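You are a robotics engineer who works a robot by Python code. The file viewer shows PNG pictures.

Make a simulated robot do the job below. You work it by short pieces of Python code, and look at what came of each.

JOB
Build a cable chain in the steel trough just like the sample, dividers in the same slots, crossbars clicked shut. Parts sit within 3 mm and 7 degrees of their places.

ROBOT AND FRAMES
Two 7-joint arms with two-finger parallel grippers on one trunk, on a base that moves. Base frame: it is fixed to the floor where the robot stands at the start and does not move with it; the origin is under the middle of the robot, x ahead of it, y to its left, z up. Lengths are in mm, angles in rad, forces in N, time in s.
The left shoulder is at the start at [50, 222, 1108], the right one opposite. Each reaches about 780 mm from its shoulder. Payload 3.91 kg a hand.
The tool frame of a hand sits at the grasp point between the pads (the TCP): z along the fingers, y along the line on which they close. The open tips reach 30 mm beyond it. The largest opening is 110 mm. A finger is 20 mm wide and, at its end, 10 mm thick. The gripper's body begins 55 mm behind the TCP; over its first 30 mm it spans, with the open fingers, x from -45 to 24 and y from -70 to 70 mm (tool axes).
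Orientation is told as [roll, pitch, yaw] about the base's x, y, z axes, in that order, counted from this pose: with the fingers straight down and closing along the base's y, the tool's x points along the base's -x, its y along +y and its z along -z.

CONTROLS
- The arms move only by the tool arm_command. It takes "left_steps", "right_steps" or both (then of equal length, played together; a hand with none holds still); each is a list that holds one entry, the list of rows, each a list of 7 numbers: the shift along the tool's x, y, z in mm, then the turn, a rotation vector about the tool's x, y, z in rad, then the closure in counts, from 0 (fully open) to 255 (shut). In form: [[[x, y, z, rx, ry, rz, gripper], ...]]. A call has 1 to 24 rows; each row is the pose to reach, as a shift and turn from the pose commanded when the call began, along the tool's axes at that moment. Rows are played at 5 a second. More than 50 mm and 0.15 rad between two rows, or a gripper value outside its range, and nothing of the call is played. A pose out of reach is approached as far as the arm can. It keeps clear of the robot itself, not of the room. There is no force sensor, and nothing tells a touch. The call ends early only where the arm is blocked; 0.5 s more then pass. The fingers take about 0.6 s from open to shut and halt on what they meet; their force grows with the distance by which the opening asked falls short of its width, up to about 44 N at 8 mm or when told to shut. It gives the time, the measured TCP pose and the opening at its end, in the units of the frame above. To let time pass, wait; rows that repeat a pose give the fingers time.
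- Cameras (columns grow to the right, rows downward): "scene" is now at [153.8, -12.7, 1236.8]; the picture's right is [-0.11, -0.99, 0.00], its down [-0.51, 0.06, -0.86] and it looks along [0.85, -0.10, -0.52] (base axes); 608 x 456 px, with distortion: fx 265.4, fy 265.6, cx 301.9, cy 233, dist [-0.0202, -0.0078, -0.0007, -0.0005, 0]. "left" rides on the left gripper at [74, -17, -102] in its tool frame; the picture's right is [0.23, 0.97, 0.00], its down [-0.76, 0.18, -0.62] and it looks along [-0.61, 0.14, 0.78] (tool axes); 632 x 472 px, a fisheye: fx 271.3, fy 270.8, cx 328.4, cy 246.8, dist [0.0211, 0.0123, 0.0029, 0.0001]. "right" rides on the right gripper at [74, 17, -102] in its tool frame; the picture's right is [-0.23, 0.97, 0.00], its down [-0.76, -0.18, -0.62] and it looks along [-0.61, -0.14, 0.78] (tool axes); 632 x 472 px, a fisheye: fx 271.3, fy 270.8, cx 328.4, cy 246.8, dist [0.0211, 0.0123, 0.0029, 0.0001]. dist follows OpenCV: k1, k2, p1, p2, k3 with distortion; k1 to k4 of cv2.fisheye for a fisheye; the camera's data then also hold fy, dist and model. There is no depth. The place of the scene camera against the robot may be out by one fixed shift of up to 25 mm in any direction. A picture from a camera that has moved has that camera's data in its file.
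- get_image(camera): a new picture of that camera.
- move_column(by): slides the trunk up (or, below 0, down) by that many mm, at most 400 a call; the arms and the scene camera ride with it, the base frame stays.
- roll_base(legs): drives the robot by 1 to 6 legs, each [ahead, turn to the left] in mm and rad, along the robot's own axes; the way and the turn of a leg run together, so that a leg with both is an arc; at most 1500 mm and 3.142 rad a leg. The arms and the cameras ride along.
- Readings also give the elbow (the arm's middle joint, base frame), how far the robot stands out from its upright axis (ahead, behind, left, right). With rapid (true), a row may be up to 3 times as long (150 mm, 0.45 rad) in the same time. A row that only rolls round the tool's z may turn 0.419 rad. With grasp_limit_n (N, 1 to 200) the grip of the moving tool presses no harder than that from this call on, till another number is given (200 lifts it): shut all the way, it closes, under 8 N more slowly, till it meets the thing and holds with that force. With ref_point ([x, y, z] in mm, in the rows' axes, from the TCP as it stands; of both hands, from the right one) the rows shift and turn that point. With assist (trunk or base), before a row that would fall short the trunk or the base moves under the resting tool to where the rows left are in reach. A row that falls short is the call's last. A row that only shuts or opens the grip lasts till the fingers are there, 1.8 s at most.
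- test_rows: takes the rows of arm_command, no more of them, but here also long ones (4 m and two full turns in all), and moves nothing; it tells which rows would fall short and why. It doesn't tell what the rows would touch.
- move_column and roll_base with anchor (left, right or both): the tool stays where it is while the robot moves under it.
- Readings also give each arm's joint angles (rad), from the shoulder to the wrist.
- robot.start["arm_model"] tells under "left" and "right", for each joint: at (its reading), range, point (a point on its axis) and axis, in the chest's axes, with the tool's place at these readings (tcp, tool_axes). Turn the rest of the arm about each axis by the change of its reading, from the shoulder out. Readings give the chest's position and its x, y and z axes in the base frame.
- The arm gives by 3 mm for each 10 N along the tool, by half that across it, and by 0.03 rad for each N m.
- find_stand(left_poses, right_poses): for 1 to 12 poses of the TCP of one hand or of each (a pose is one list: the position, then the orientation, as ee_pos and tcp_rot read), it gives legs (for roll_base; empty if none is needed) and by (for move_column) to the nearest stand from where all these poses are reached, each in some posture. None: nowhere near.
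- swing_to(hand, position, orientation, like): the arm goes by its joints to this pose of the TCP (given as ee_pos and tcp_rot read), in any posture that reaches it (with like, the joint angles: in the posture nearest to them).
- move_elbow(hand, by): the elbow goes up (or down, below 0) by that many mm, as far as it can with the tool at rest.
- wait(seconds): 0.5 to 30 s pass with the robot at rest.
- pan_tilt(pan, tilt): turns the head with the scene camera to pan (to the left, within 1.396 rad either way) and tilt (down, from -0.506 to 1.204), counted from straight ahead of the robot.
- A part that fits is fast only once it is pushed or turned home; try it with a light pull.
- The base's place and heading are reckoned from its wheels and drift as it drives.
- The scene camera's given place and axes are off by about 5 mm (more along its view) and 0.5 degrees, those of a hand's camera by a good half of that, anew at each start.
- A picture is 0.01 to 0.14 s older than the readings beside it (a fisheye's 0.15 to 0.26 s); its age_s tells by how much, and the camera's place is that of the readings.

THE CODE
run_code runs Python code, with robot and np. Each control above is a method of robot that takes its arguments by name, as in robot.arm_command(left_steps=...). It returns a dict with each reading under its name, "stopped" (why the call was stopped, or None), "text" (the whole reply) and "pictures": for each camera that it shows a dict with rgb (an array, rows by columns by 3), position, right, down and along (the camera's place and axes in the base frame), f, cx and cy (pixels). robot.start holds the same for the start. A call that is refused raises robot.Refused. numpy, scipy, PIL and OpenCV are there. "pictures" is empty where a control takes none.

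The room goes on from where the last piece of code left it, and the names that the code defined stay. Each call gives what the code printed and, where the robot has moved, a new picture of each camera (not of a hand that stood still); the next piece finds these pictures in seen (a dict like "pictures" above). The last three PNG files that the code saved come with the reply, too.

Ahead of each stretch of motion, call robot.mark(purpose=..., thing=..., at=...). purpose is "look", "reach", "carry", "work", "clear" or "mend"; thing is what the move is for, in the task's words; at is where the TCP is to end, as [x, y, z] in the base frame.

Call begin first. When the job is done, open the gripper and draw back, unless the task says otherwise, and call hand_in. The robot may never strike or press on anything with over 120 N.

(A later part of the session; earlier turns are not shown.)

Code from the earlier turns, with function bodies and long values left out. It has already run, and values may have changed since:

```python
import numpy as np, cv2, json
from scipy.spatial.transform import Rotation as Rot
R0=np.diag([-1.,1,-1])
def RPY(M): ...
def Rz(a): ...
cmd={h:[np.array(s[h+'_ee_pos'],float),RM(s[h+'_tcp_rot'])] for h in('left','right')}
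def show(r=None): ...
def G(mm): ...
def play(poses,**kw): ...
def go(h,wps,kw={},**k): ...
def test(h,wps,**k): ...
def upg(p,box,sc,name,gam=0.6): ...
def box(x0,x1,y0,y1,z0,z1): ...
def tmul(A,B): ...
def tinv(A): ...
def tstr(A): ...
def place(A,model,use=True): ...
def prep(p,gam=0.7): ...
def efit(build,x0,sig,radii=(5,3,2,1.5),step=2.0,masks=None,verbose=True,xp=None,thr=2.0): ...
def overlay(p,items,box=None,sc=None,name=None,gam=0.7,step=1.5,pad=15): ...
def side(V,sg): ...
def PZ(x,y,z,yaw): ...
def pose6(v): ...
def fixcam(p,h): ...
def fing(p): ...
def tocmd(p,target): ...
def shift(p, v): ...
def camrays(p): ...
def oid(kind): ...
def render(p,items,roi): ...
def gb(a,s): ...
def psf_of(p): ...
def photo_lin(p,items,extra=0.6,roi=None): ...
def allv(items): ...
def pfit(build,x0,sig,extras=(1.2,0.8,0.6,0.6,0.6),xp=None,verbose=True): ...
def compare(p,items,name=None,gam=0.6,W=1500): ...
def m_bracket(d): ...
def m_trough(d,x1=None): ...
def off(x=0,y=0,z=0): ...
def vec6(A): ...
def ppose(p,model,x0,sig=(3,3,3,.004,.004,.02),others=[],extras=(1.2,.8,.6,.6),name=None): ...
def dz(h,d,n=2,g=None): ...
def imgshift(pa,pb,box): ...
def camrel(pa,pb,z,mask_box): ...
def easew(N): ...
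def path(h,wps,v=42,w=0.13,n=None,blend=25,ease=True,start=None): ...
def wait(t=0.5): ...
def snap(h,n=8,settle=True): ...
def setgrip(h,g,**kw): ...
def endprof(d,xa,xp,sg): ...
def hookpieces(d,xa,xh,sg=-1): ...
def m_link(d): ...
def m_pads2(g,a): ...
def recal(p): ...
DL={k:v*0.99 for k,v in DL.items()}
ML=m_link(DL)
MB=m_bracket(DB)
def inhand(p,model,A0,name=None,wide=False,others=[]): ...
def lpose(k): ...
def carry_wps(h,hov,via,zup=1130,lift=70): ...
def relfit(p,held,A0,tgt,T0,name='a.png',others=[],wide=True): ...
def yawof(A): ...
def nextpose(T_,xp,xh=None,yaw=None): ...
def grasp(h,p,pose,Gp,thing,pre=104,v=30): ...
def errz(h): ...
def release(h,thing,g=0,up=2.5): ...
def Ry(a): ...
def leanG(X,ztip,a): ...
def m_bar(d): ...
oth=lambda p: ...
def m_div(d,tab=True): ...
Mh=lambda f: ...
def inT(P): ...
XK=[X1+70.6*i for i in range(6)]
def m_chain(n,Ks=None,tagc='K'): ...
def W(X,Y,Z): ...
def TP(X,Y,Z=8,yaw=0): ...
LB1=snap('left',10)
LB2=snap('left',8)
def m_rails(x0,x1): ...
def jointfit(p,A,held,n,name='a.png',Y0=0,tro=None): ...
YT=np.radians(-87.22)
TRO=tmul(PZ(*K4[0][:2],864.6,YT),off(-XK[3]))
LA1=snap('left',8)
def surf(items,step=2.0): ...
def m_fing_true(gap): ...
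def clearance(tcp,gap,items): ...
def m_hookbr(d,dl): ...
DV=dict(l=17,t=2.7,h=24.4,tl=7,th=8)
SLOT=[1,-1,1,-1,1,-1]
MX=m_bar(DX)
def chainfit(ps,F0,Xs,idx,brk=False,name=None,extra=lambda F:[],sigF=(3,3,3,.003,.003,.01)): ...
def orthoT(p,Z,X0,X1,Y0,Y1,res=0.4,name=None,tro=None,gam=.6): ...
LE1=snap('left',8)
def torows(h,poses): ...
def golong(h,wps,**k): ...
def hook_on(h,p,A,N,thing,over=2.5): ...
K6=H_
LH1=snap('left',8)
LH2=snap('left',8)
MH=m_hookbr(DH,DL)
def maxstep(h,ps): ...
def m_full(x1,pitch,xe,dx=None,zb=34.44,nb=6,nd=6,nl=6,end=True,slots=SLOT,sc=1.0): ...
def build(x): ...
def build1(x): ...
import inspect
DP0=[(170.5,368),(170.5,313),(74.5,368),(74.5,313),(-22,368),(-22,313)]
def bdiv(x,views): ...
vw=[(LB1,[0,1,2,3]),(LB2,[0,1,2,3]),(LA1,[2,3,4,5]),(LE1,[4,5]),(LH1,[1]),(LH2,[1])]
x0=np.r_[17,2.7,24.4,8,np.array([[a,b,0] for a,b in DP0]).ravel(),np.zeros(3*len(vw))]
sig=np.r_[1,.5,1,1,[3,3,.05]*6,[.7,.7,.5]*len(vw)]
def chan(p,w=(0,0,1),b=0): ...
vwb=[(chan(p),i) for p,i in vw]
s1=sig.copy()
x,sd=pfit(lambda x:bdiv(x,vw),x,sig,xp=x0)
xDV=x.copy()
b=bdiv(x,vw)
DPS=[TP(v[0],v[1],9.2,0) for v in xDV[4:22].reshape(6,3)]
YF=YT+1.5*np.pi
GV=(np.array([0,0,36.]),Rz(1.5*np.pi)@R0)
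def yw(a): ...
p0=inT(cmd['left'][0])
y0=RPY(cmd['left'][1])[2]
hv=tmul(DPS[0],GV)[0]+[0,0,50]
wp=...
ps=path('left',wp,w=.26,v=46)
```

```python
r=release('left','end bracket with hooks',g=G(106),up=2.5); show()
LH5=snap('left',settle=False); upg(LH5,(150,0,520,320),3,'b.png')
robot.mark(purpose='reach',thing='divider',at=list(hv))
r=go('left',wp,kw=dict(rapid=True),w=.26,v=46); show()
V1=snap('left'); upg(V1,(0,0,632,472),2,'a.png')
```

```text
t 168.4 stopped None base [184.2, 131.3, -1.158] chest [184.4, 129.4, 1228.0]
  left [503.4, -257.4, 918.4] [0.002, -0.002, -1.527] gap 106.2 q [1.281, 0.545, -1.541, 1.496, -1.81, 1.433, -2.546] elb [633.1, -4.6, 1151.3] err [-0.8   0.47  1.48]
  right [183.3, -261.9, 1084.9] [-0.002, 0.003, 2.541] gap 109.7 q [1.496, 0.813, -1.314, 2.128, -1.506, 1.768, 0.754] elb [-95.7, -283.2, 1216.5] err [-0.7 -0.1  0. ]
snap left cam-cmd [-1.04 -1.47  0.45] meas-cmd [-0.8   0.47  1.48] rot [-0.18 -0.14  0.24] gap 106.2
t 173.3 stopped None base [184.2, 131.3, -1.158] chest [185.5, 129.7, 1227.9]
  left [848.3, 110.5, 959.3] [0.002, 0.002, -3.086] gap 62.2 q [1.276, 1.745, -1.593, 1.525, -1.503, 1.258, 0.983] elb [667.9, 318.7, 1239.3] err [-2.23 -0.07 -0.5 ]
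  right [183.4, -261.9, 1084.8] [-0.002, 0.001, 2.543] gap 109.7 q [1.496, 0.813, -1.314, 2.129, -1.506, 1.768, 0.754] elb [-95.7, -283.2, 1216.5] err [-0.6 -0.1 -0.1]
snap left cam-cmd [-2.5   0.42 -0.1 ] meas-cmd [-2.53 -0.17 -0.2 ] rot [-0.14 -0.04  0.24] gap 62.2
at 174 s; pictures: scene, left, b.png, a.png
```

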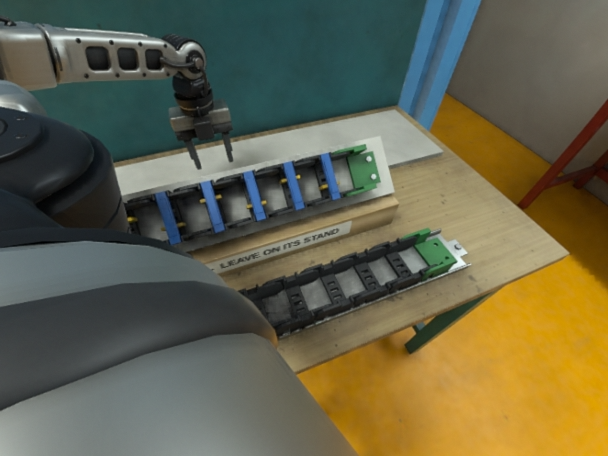

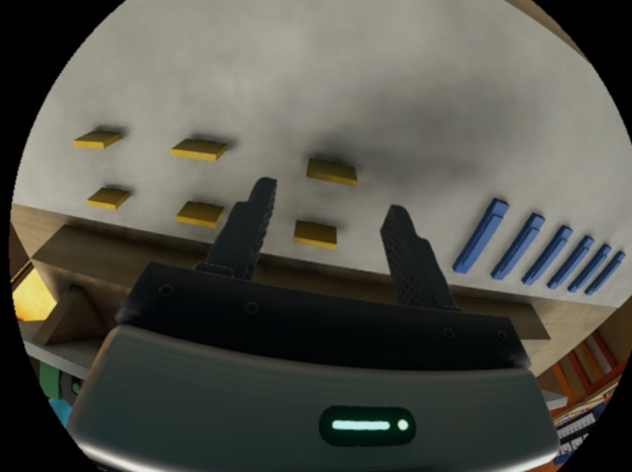

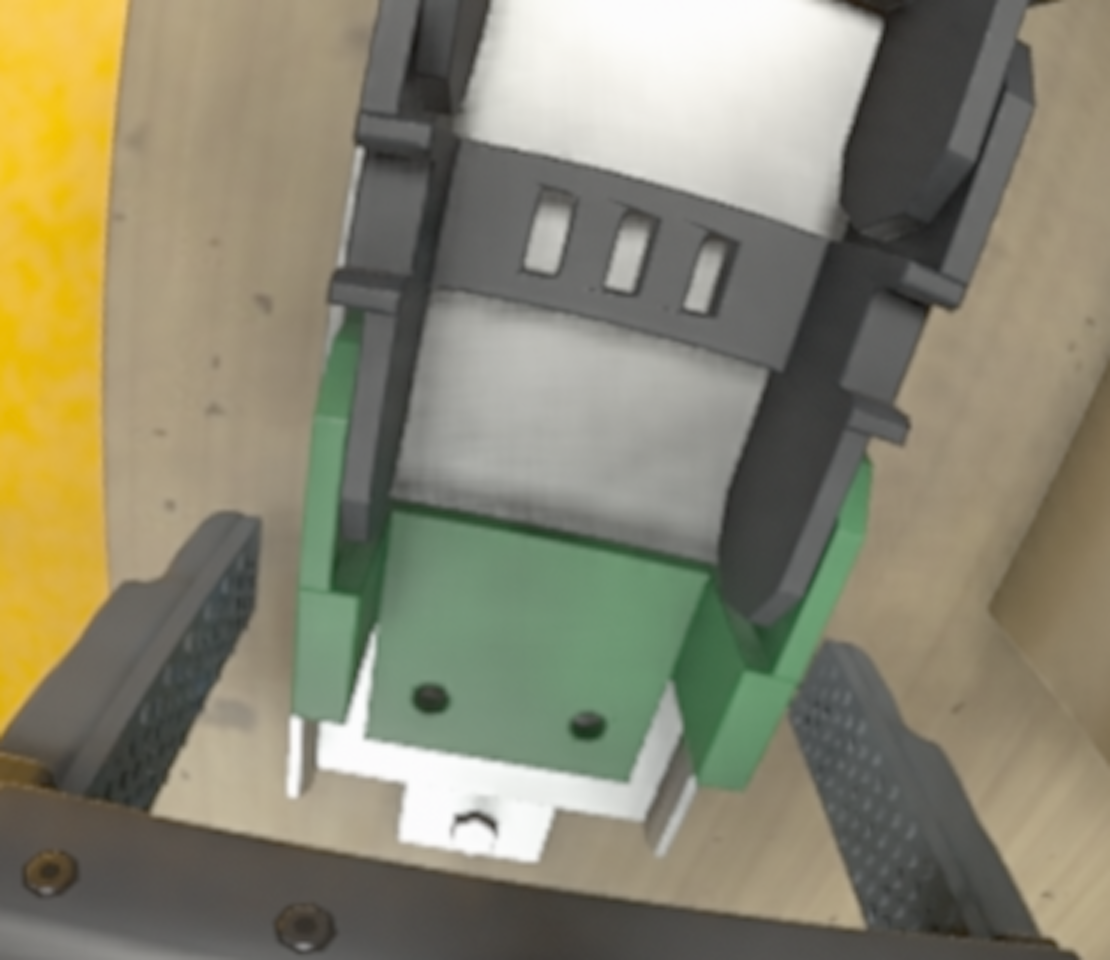

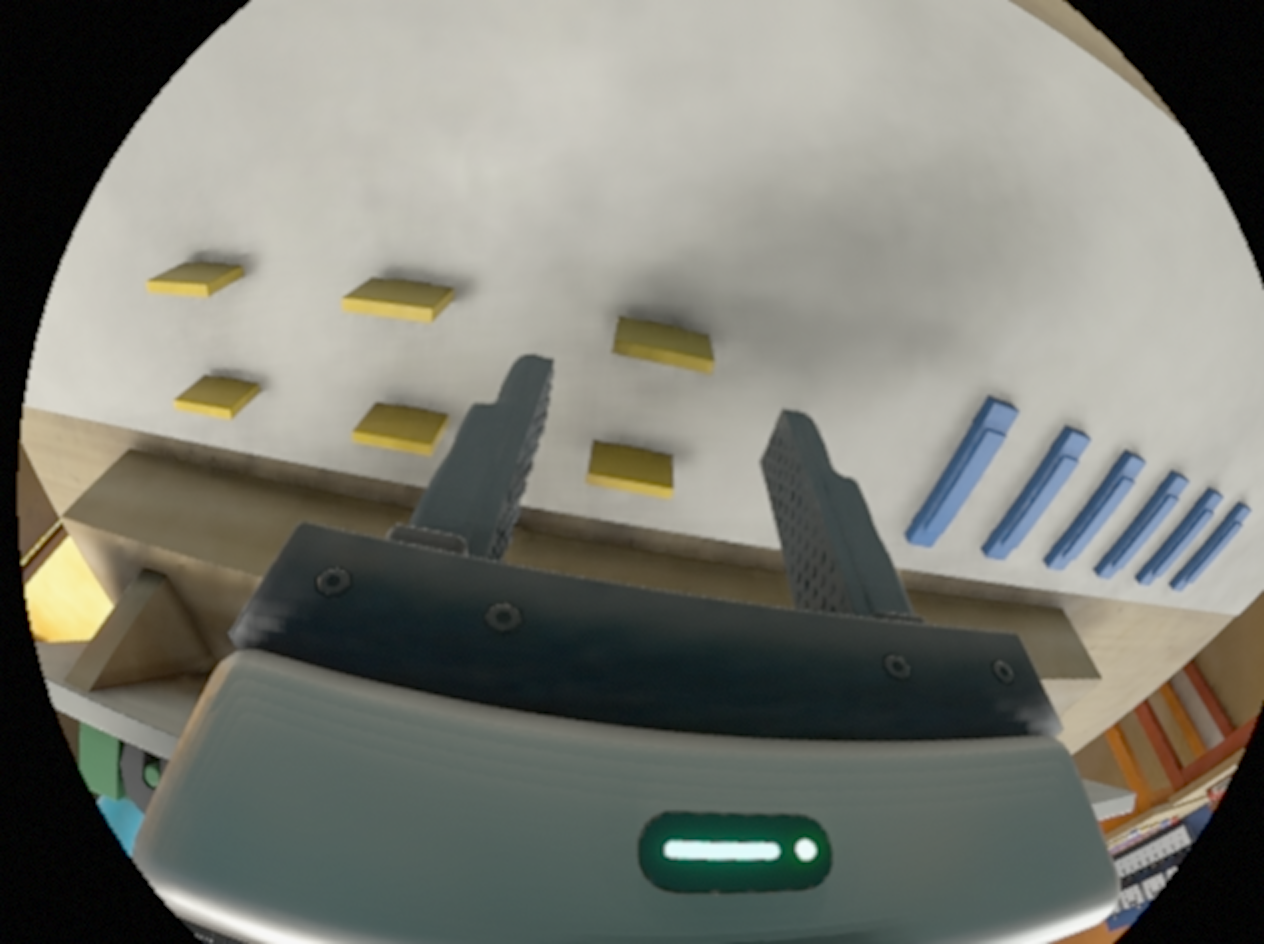

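```python
MV0=m_div(DV,False)
def divfit(p,ids,name='a.png',DPS=None,sz=1.0):
    DPS=globals()['DPS'] if DPS is None else DPS
    pb=chan(p); prep(pb)
    def b(x,q):
        A=PZ(0,0,0,0); it=[]
        for j,i in enumerate(ids):
            v=x[3+3*j:6+3*j]; it+=place((DPS[i][0]+x[:3]+TRO[1]@[v[0],v[1],0],DPS[i][1]@Rz(v[2])),MV0,'D%d'%i)
        return [(q,it+fing(q))]
    x0=np.zeros(3+3*len(ids)); s=np.r_[3,3,sz,[.3,.3,.005]*len(ids)]
    x,sd=efit(lambda x:b(x,pb),x0,s,radii=(6,4,3,2,1.5))
    s[3:]=[1,1,.03]*len(ids)
    x,sd=pfit(lambda x:b(x,p),x,s,xp=x0); print(x[:3],x[3:].reshape(-1,3))
    if name: overlay(*b(x,p)[0],name=name)
    return {i:(DPS[i][0]+x[:3]+TRO[1]@[x[3+3*j],x[4+3*j],0],DPS[i][1]@Rz(x[5+3*j])) for j,i in enumerate(ids)}
F=divfit(V1,range(6))
for i in F: print(i,tstr(tmul(tinv(TRO),F[i])))
upg(V1,(160,125,370,255),7,'b.png')
```

```text
n 532 med|e| 0.24 inl 0.87
pfit n 5274 rms/sig 0.41 cost 0.251 last step/sd 0.0
[ 0.31  0.46 -0.38] [[ 0.22  0.09  0.01]
 [ 0.16 -0.16  0.01]
 [-0.05  0.04  0.01]
 [-0.01  0.05  0.01]
 [-0.12 -0.01  0.01]
 [-0.25  0.03  0.01]]
0 [169.14 367.27   8.82] rpy(deg) [0.   0.   0.46]
1 [169.34 311.93   8.82] rpy(deg) [0.   0.   0.36]
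2 [ 73.95 366.9    8.82] rpy(deg) [0.   0.   0.36]
3 [ 74.21 311.72   8.82] rpy(deg) [0.   0.   0.47]
4 [-20.84 366.59   8.82] rpy(deg) [0.   0.   0.74]
5 [-20.75 311.48   8.82] rpy(deg) [0.   0.   0.85]
at 174 s; pictures: a.png, b.png
```

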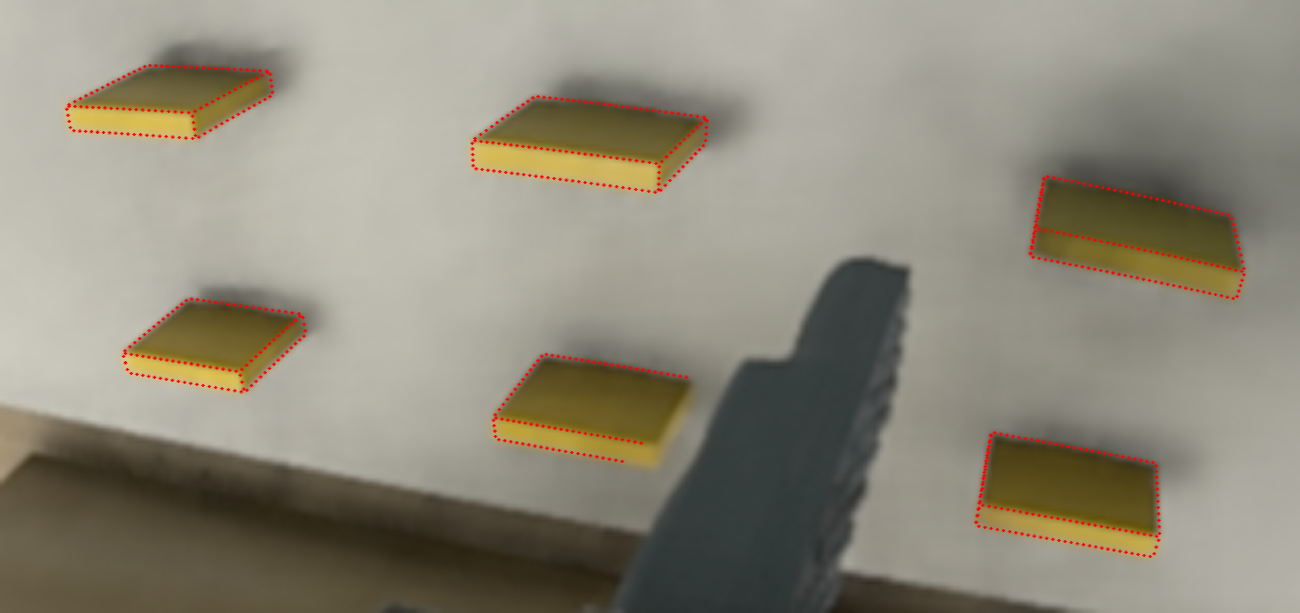

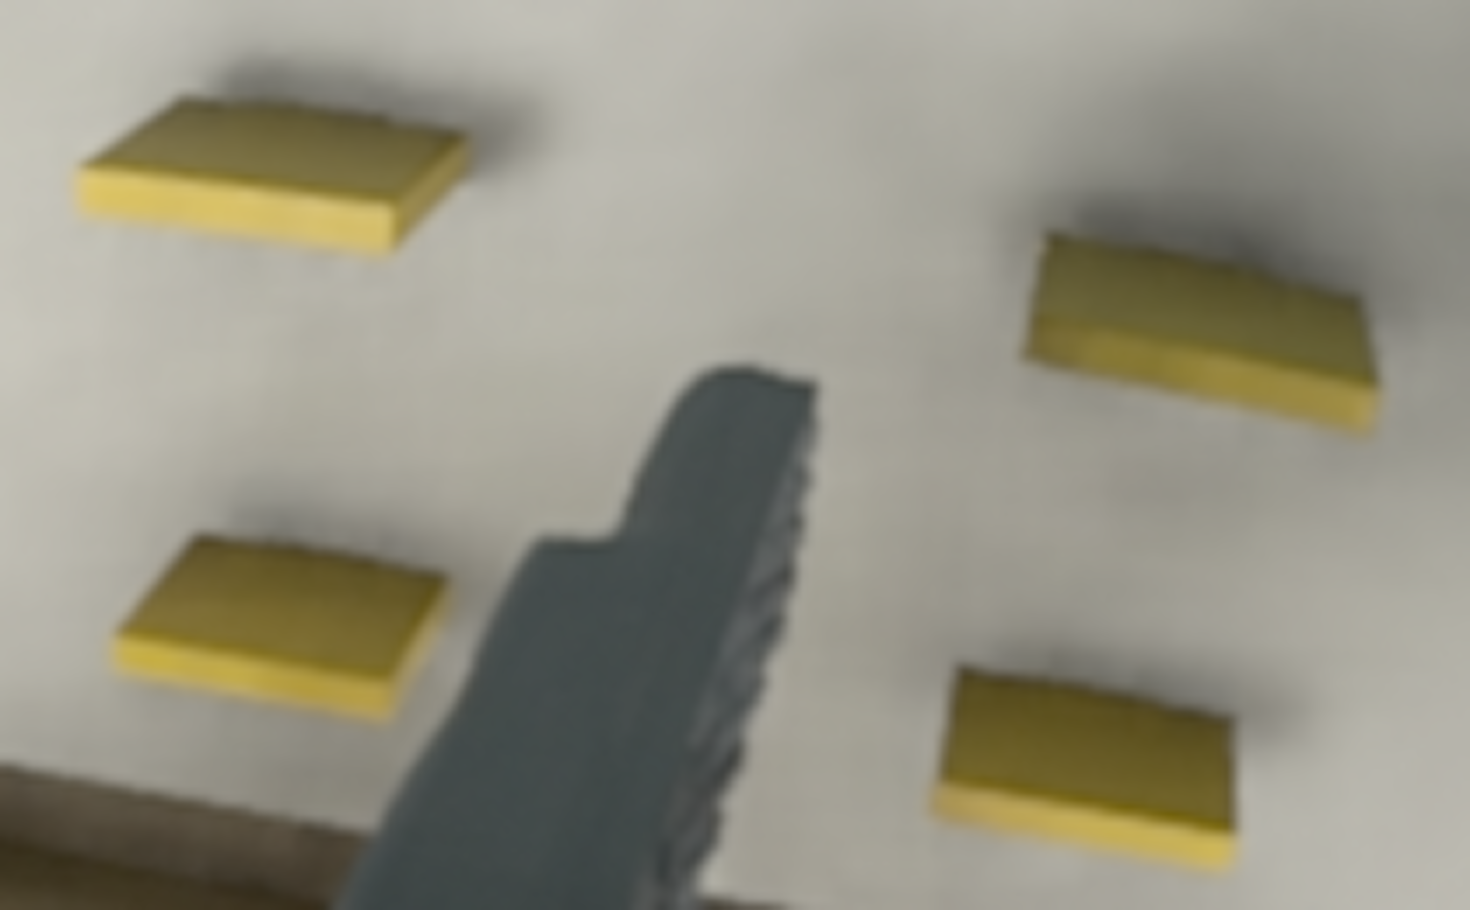

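```python
for i in F: DPS[i]=(F[i][0],TRO[1]@Rz(0.005))
grasp('left',V1,DPS[0],GV,'divider',pre=50,v=30); show()
V2=snap('left'); upg(V2,(220,120,440,300),5,'a.png')
print(tstr(tmul(tinv(V2['tcp']),DPS[0])))
```

```text
gap 32.7
t 175.4 stopped None base [184.2, 131.3, -1.158] chest [185.5, 129.7, 1227.9]
  left [853.1, 110.5, 910.2] [0.002, 0.002, -3.088] gap 32.7 q [1.199, 1.67, -1.686, 1.443, -1.463, 1.093, 0.956] elb [675.0, 301.5, 1230.8] err [-0.36 -0.19  0.63]
  right [183.4, -261.9, 1084.9] [-0.002, 0.003, 2.543] gap 109.7 q [1.496, 0.813, -1.314, 2.129, -1.506, 1.768, 0.754] elb [-95.7, -283.2, 1216.5] err [-0.6 -0.1  0. ]
snap left cam-cmd [-0.74  0.61 -1.96] meas-cmd [-0.36 -0.29  0.63] rot [-0.24 -0.11  0.21] gap 32.7
[-2.01 -0.13 35.49] rpy(deg) [179.94  -0.1   89.97]
at 176 s; pictures: scene, left, a.png
```

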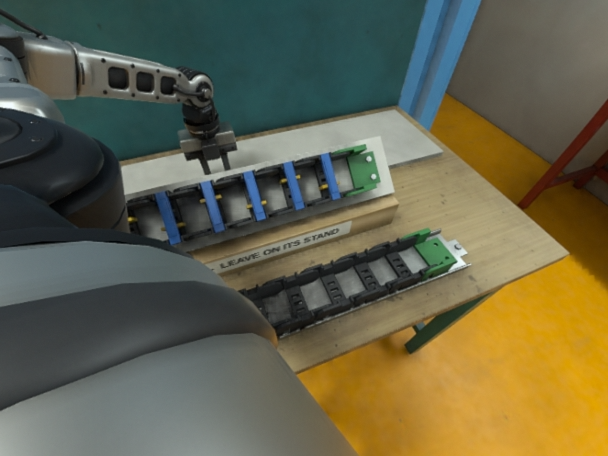

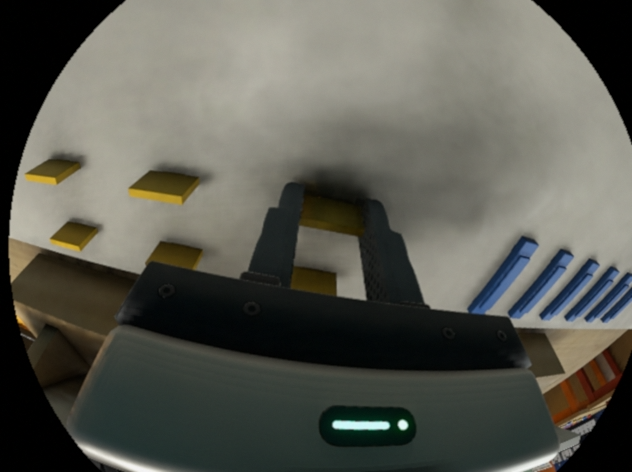

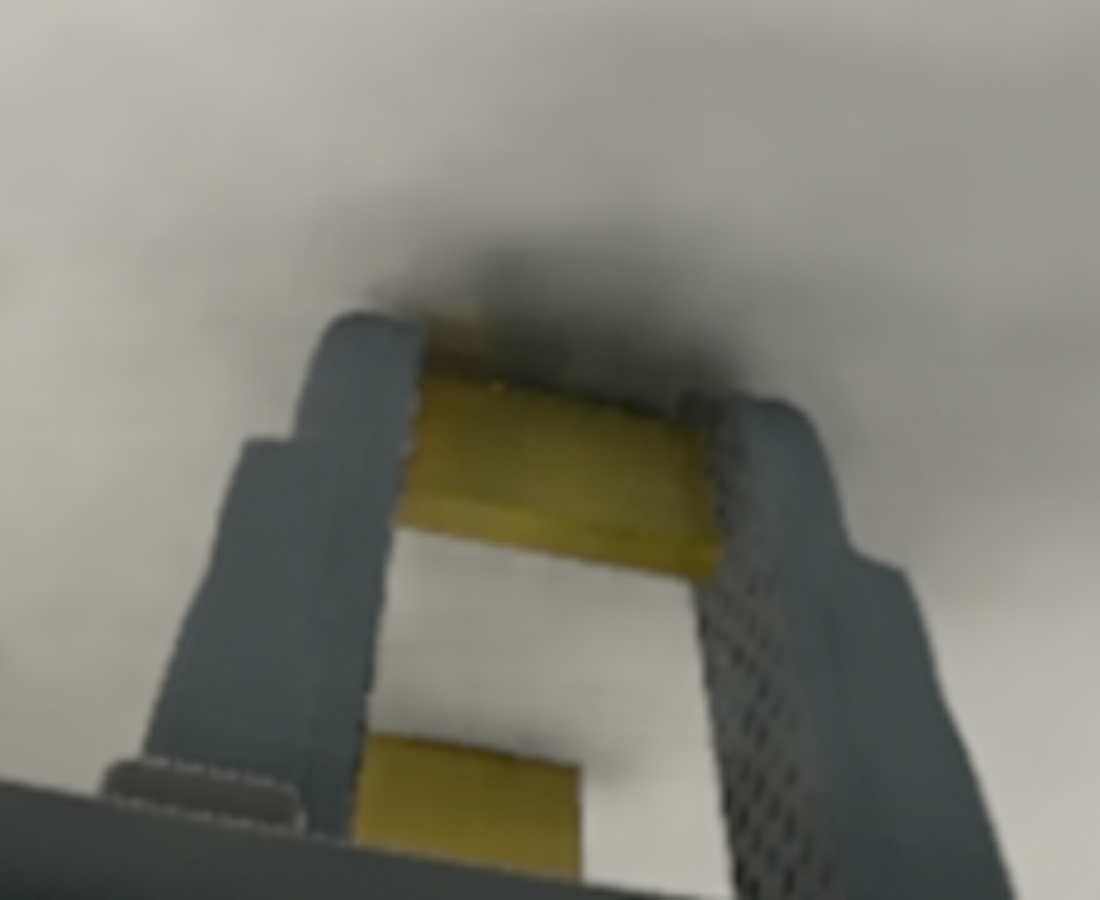

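```python
for k in ['K4','K5','K6','K7']: print(k,tstr(tmul(tinv(TRO),globals()[k])))
print(XK)
MV=m_div(DV,True)
A0=tmul(tinv(V2['tcp']),DPS[0])
def seatV(K,i): return tmul(K,PZ(0,SLOT[i]*DL['sp'],DL['tf'],np.pi))
def carryV(K,i,A,hov=19):
    tg=tmul(seatV(K,i),tinv(A)); a=inT(cmd['left'][0]); b=inT(tg[0]); y0=YF
    f=lambda s:a[0]+(b[0]-a[0])*s
    return [(W(a[0],a[1],a[2]+45),None,None),(W(f(.15),300,235),yw(y0-.6),None),(W(f(.45),200,255),yw(y0-1.4),None),(W(f(.85),50,235),yw(y0-2.5),None),(tg[0]+[0,0,hov+55],tg[1],None),(tg[0]+[0,0,hov],tg[1],None)]
wp=carryV(K6,5,A0)
ps=path('left',wp,w=.2,v=46); print(len(ps),maxstep('left',ps))
print(test('left',wp,w=.2,v=46))
for q in ps: print(inT(q[0]).round(0),RPY(q[1]).round(2)[2])
```

```text
K4 [312.24  -0.     0.76] rpy(deg) [-0.41  0.   -0.05]
K5 [381.55   0.65   0.5 ] rpy(deg) [-0.08 -0.14 -0.01]
K6 [453.89   1.17   0.96] rpy(deg) [ 0.08 -0.27  0.08]
K7 [555.37   2.54  -0.38] rpy(deg) [ 0.25  0.12 -0.08]
[np.float64(100.4354646734164), np.float64(171.0354646734164), np.float64(241.63546467341638), np.float64(312.2354646734164), np.float64(382.83546467341637), np.float64(453.4354646734164)]
21 (np.float64(45.64755852246843), 0.19846764574986228)
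every row is in reach
[170. 369.  72.] -3.09
[177. 358. 114.] 3.09
[188. 339. 154.] 2.93
[200. 320. 194.] 2.76
[213. 300. 229.] 2.6
[232. 276. 240.] 2.4
[254. 251. 245.] 2.2
[275. 226. 250.] 2.0
[296. 201. 254.] 1.8
[316. 175. 252.] 1.6
[337. 148. 248.] 1.41
[358. 121. 244.] 1.21
[378.  93. 241.] 1.01
[399.  66. 237.] 0.81
[416.  42. 220.] 0.61
[429.  22. 185.] 0.41
[443.   2. 149.] 0.22
[453. -13. 111.] 0.05
[454. -15.  80.] 0.05
[454. -15.  66.] 0.05
[454. -15.  65.] 0.05
at 176 s; pictures: scene
```

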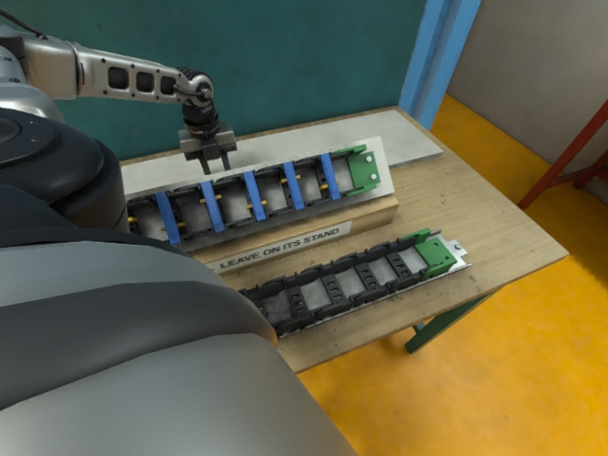

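```python
robot.mark(purpose='carry',thing='divider',at=list(wp[-1][0]-[0,0,19]))
r=go('left',wp,kw=dict(rapid=True),w=.2,v=46); show()
V3=snap('left'); upg(V3,(220,100,440,300),5,'a.png')
overlay(V3,place(tmul(V3['tcp'],A0),MV,'A')+place(K6,ML,'B')+fing(V3),name='b.png')
```

```text
t 180.4 stopped None base [184.2, 131.3, -1.158] chest [185.5, 129.7, 1227.8]
  left [482.1, -191.2, 929.0] [-0.002, 0.001, 0.047] gap 32.7 q [1.23, 0.698, -1.51, 1.84, -1.866, 1.485, -0.787] elb [660.0, 33.1, 1146.1] err [-0.96  0.68 -0.23]
  right [183.4, -261.9, 1084.9] [-0.002, 0.003, 2.543] gap 109.7 q [1.51, 0.815, -1.33, 2.129, -1.501, 1.758, 0.754] elb [-98.9, -282.8, 1218.1] err [-0.6 -0.1  0. ]
snap left cam-cmd [ 0.2   0.22 -2.34] meas-cmd [-0.86  0.68 -0.33] rot [ 0.06  0.04 -0.1 ] gap 32.7
at 181 s; pictures: scene, left, a.png, b.png
```

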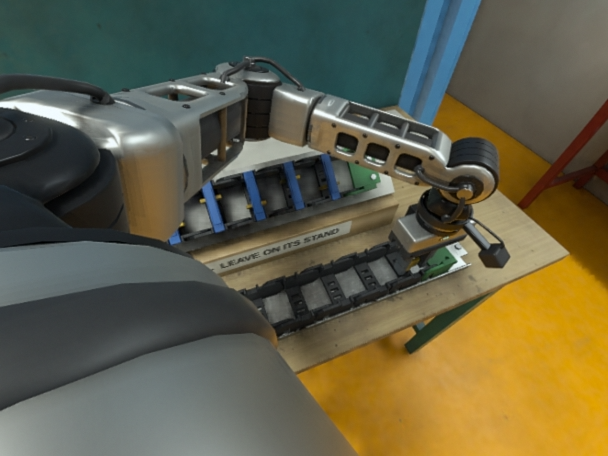

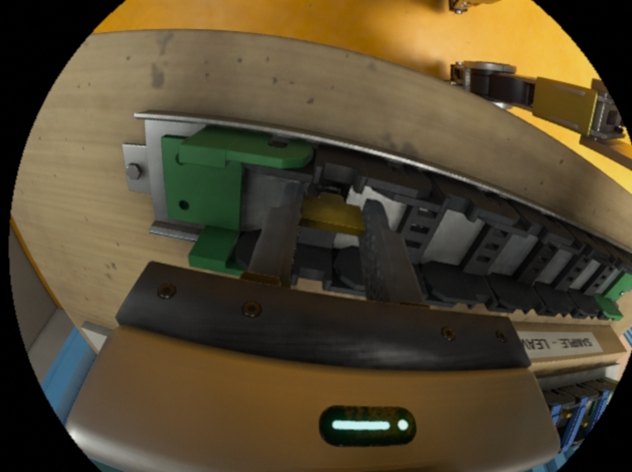

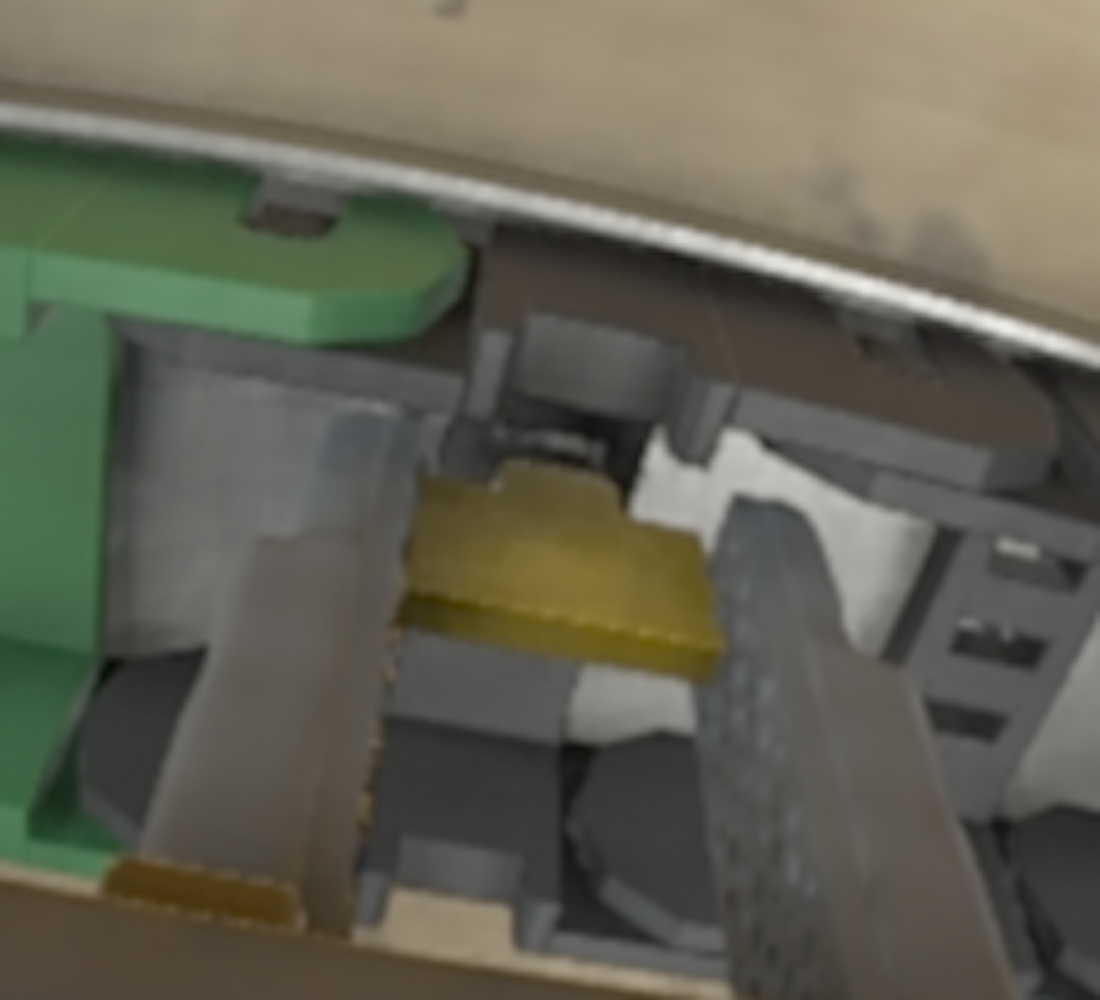

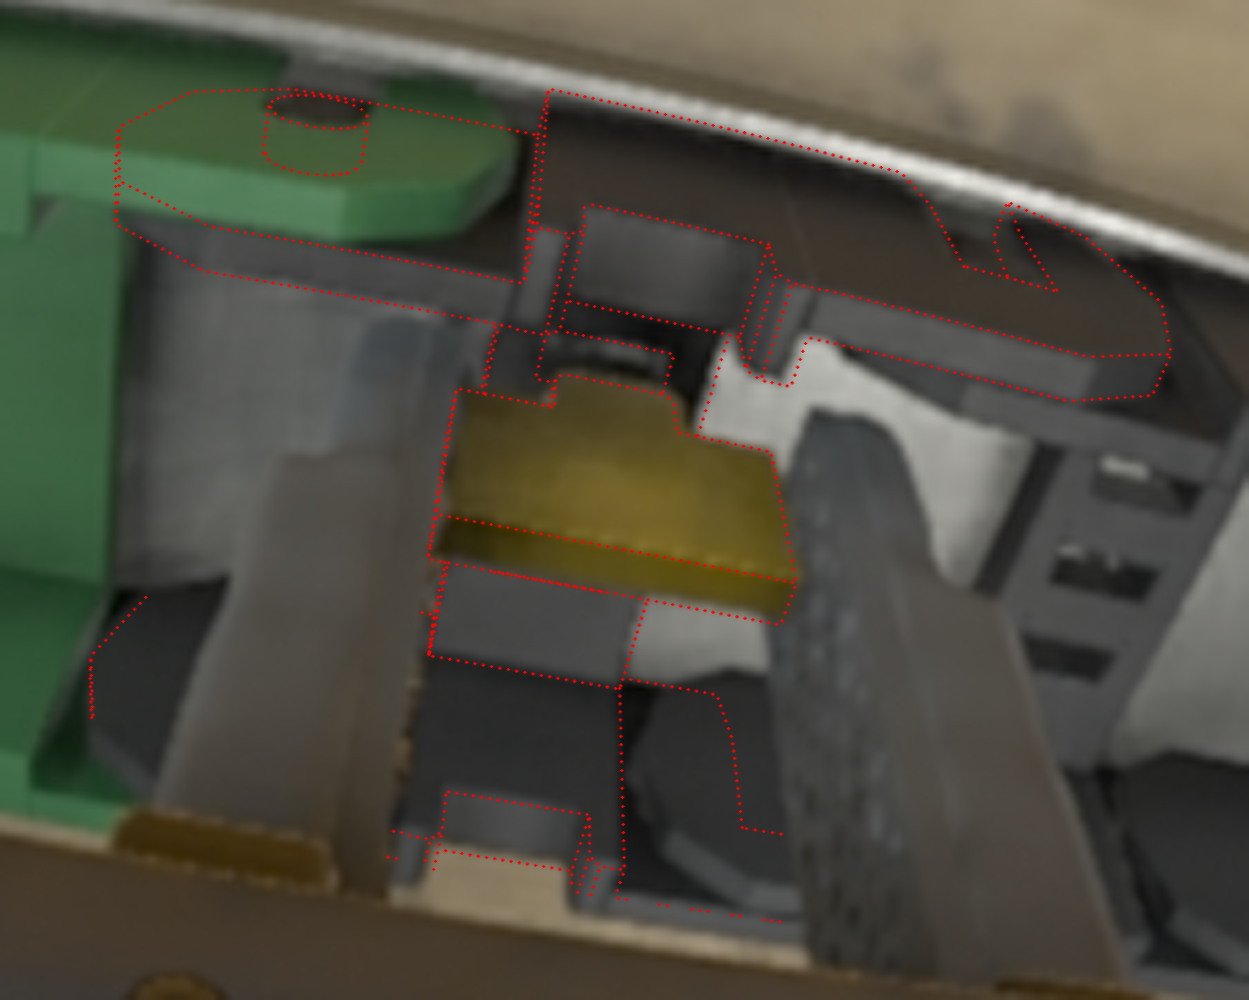

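```python
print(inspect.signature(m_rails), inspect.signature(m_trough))
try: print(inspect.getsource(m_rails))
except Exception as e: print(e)
def m_div(d,tab=True):
    m=[(box(-d['l'],d['l'],-d['t'],d['t'],0,d['h']),'s')]
    c=d.get('tc',1.5); cz=d.get('tz',1.5); cy=d.get('ty',0)
    if tab: m.append((np.vstack([box(-d['tl'],d['tl'],-d['t'],d['t'],-d['th']+cz,0),box(-d['tl']+c,d['tl']-c,-d['t']+cy,d['t']-cy,-d['th'],-d['th']+.01)]),'s'))
    return m
def nbrs(K,i,dx=(0,0,0,0),use=True,div=(),bar=()):
    """neighbour parts of link i (0..5), given its pose"""
    it=[]
    a=tmul(K,off(-70.6+dx[0],dx[1])) if i>0 else tmul(K,off(-100.5+dx[0],dx[1]))
    it+=place(a,ML if i>0 else MB,'P' if use else False)
    b=tmul(K,off(70.6+dx[2],dx[3])) if i<5 else tmul(K,off(101.6+dx[2],dx[3]))
    it+=place(b,ML if i<5 else MH,'N' if use else False)
    for j,A in((i-1,a),(i,K),(i+1,b)):
        if j in div: it+=place(tmul(A,off(0,SLOT[j]*DL['sp'],DL['tf'])),MV0,False)
        if j in bar: it+=place(tmul(A,off(0,0,DL['Hn'])),MX,False)
    for s in(1,-1): it+=place(K,[(side(box(-130,130,44,47.5,-3,13),s),'o')],False)
    return it
def vfit(p,A0,K0,i,tab=False,name='a.png',div=(),wide=True,sA=(1.5,.5,.5,.02,.02,.02)):
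    xk=vec6(K0); H0=tmul(p['tcp'],A0)
    def b(x):
        d=dict(DV)
        if tab: d['tl'],d['th'],d['tc'],d['tz']=x[16:20]
        K=pose6(x[6:12]); H=tmul(p['tcp'],tmul((x[:3],np.eye(3)),(A0[0],Rot.from_rotvec(x[3:6]).as_matrix()@A0[1])))
        b.K,b.H=K,H
        return [(p,place(H,m_div(d),'A')+place(K,ML,'B')+nbrs(K,i,x[12:16],div=div)+fing(p))]
    x0=np.r_[np.zeros(6),xk,np.zeros(4),[DV['tl'],DV['th'],DV.get('tc',1.5),DV.get('tz',1.5)]]
    x=x0.copy()
    if wide:
        x,sd=efit(b,x0,np.r_[np.zeros(6),3,3,2,.002,.002,.005,np.zeros(8)],radii=(5,3,2))
    x,sd=pfit(b,x,np.r_[sA,3,3,2,.004,.004,.01,.5,.5,.5,.5,np.array([.5,1,1,1])*tab],extras=(1.0,.7,.6,.6),xp=x0)
    v=b(x); A=tmul(tinv(p['tcp']),b.H)
    print(' in hand',tstr(A),'sd',sd[:3].round(2)); print(' link in T',tstr(tmul(tinv(TRO),b.K)),'sd',sd[6:9].round(2),'nb',x[12:16].round(2)); print(' divider in seat',tstr(tmul(tinv(tmul(b.K,off(0,SLOT[i]*DL['sp'],DL['tf']))),tmul(b.H,PZ(0,0,0,np.pi)))))
    if tab: print(x[16:],sd[16:])
    if name: overlay(*v[0],name=name,step=2.2,gam=.6,box=(200,110,470,310))
    return A,b.H,b.K,x
print(tstr(A0))
A1,H1,Kf,x=vfit(V3,A0,K6,5,tab=True)
```

```text
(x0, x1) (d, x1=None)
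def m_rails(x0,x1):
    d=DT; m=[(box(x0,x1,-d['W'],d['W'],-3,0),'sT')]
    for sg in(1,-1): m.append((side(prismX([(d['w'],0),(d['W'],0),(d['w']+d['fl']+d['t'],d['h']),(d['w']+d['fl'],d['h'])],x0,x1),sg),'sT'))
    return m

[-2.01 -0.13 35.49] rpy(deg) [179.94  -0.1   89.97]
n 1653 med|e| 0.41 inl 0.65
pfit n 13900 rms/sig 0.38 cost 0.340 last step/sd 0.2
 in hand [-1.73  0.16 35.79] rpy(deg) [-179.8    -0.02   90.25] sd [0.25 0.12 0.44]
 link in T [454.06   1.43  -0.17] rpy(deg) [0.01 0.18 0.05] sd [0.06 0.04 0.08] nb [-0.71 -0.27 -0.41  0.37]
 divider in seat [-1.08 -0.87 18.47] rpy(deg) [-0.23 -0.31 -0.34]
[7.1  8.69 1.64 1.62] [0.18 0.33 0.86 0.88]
at 181 s; pictures: a.png
```

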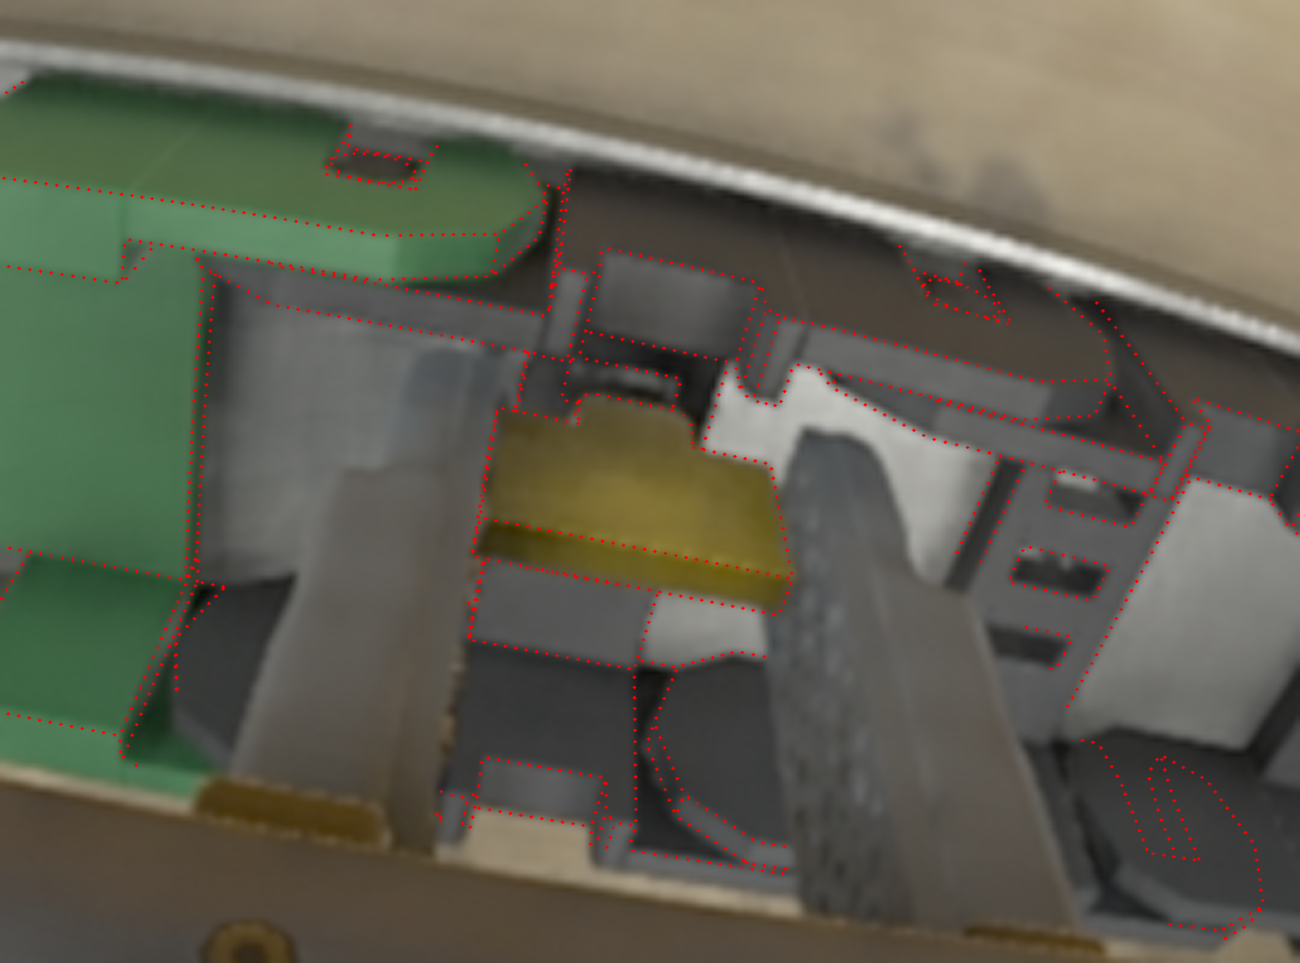

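```python
DV.update(tl=7.05,th=8.6,tc=1.6,tz=1.6); MV=m_div(DV,True)
tg=tocmd(V3,tmul(seatV(Kf,5),tinv(A1)))
robot.mark(purpose='carry',thing='divider',at=list(tg[0]))
r=play({'left':[(tg[0]+[0,0,z],tg[1],255) for z in (15,11.5,9,6,3)]}); show()
V4=snap('left'); A2,H2,Kg,x=vfit(V4,A1,Kf,5,wide=False)
```

```text
t 182.5 stopped None base [184.2, 131.3, -1.158] chest [185.5, 129.6, 1227.7]
  left [482.6, -192.5, 912.8] [-0.001, -0.003, 0.057] gap 32.7 q [1.206, 0.686, -1.524, 1.812, -1.892, 1.461, -0.789] elb [658.6, 34.5, 1138.8] err [-1.25  0.56 -0.95]
  right [183.5, -262.0, 1084.7] [-0.002, 0.001, 2.543] gap 109.7 q [1.51, 0.815, -1.33, 2.129, -1.501, 1.758, 0.754] elb [-98.9, -282.8, 1218.1] err [-0.5 -0.2 -0.2]
snap left cam-cmd [-0.02 -0.12 -0.85] meas-cmd [-1.25  0.56 -0.85] rot [-0.19  0.07  0.04] gap 32.7
pfit n 13055 rms/sig 0.38 cost 0.311 last step/sd 0.3
 in hand [-1.51 -0.   35.82] rpy(deg) [-179.9     0.3    89.71] sd [0.28 0.21 0.46]
 link in T [454.14   1.25  -0.06] rpy(deg) [0.1  0.11 0.25] sd [0.06 0.04 0.09] nb [-0.46  0.42 -0.26  0.42]
 divider in seat [ 0.4  -0.36  3.36] rpy(deg) [-0.04  0.15  0.47]
at 183 s; pictures: scene, left, a.png
```

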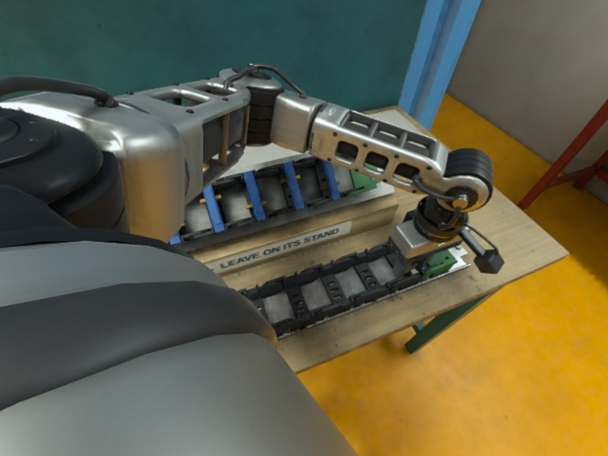

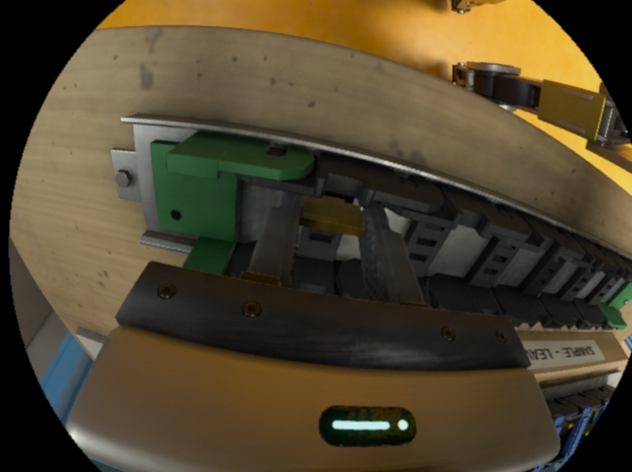

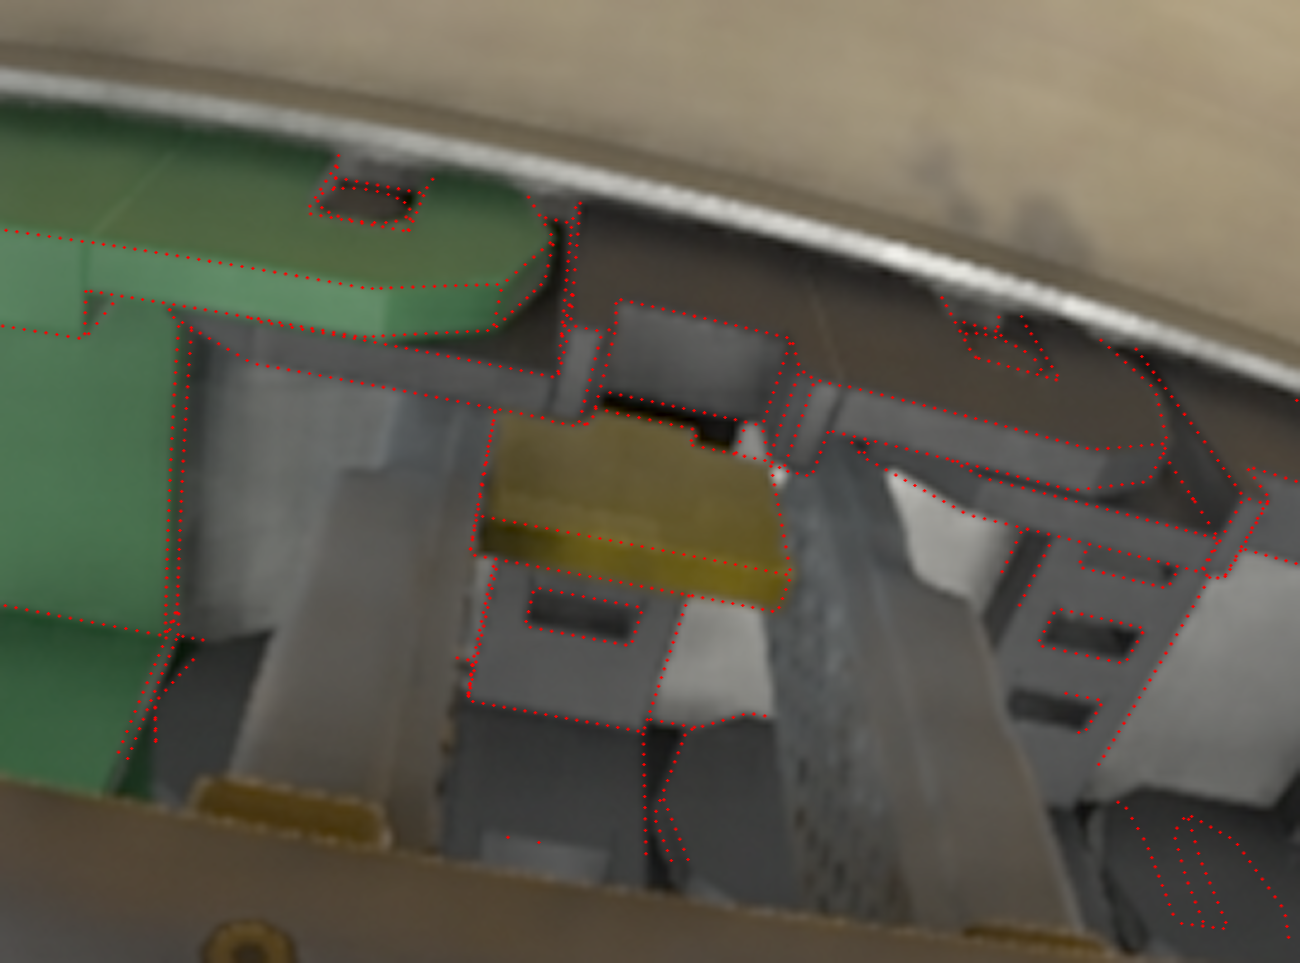

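```python
robot.mark(purpose='work',thing='divider',at=list(tg[0]))
r=play({'left':[(tg[0]+[0,0,z],tg[1],255) for z in (0,-3,-6.5)]}); show()
V5=snap('left'); A3,H3,Kg,x=vfit(V5,A1,Kf,5,wide=True,sA=(1.5,.5,1,.02,.02,.02))
```

```text
t 183.9 stopped None base [184.2, 131.4, -1.158] chest [184.3, 131.5, 1228.9]
  left [483.2, -192.6, 910.0] [-0.002, -0.003, 0.059] gap 32.7 q [1.199, 0.682, -1.527, 1.801, -1.899, 1.452, -0.791] elb [658.8, 33.3, 1139.7] err [-0.65  0.46  5.75]
  right [183.4, -260.9, 1085.4] [-0.002, 0.003, 2.543] gap 109.7 q [1.51, 0.815, -1.33, 2.129, -1.503, 1.758, 0.754] elb [-98.9, -282.8, 1218.1] err [-0.6  0.9  0.5]
snap left cam-cmd [-0.02 -0.06  5.03] meas-cmd [-0.65  0.46  5.75] rot [-0.18  0.01  0.05] gap 32.7
n 1551 med|e| 0.40 inl 0.67
pfit n 13054 rms/sig 0.37 cost 0.316 last step/sd 0.4
 in hand [-0.71  0.05 35.85] rpy(deg) [-177.48   -0.24   89.77] sd [0.58 0.27 0.84]
 link in T [454.09   1.56   0.66] rpy(deg) [0.14 0.13 0.26] sd [0.06 0.04 0.08] nb [-0.34  0.39 -0.28  0.39]
 divider in seat [ 0.43 -1.15 -0.63] rpy(deg) [-2.44 -0.4   0.41]
at 184 s; pictures: scene, left, a.png
```

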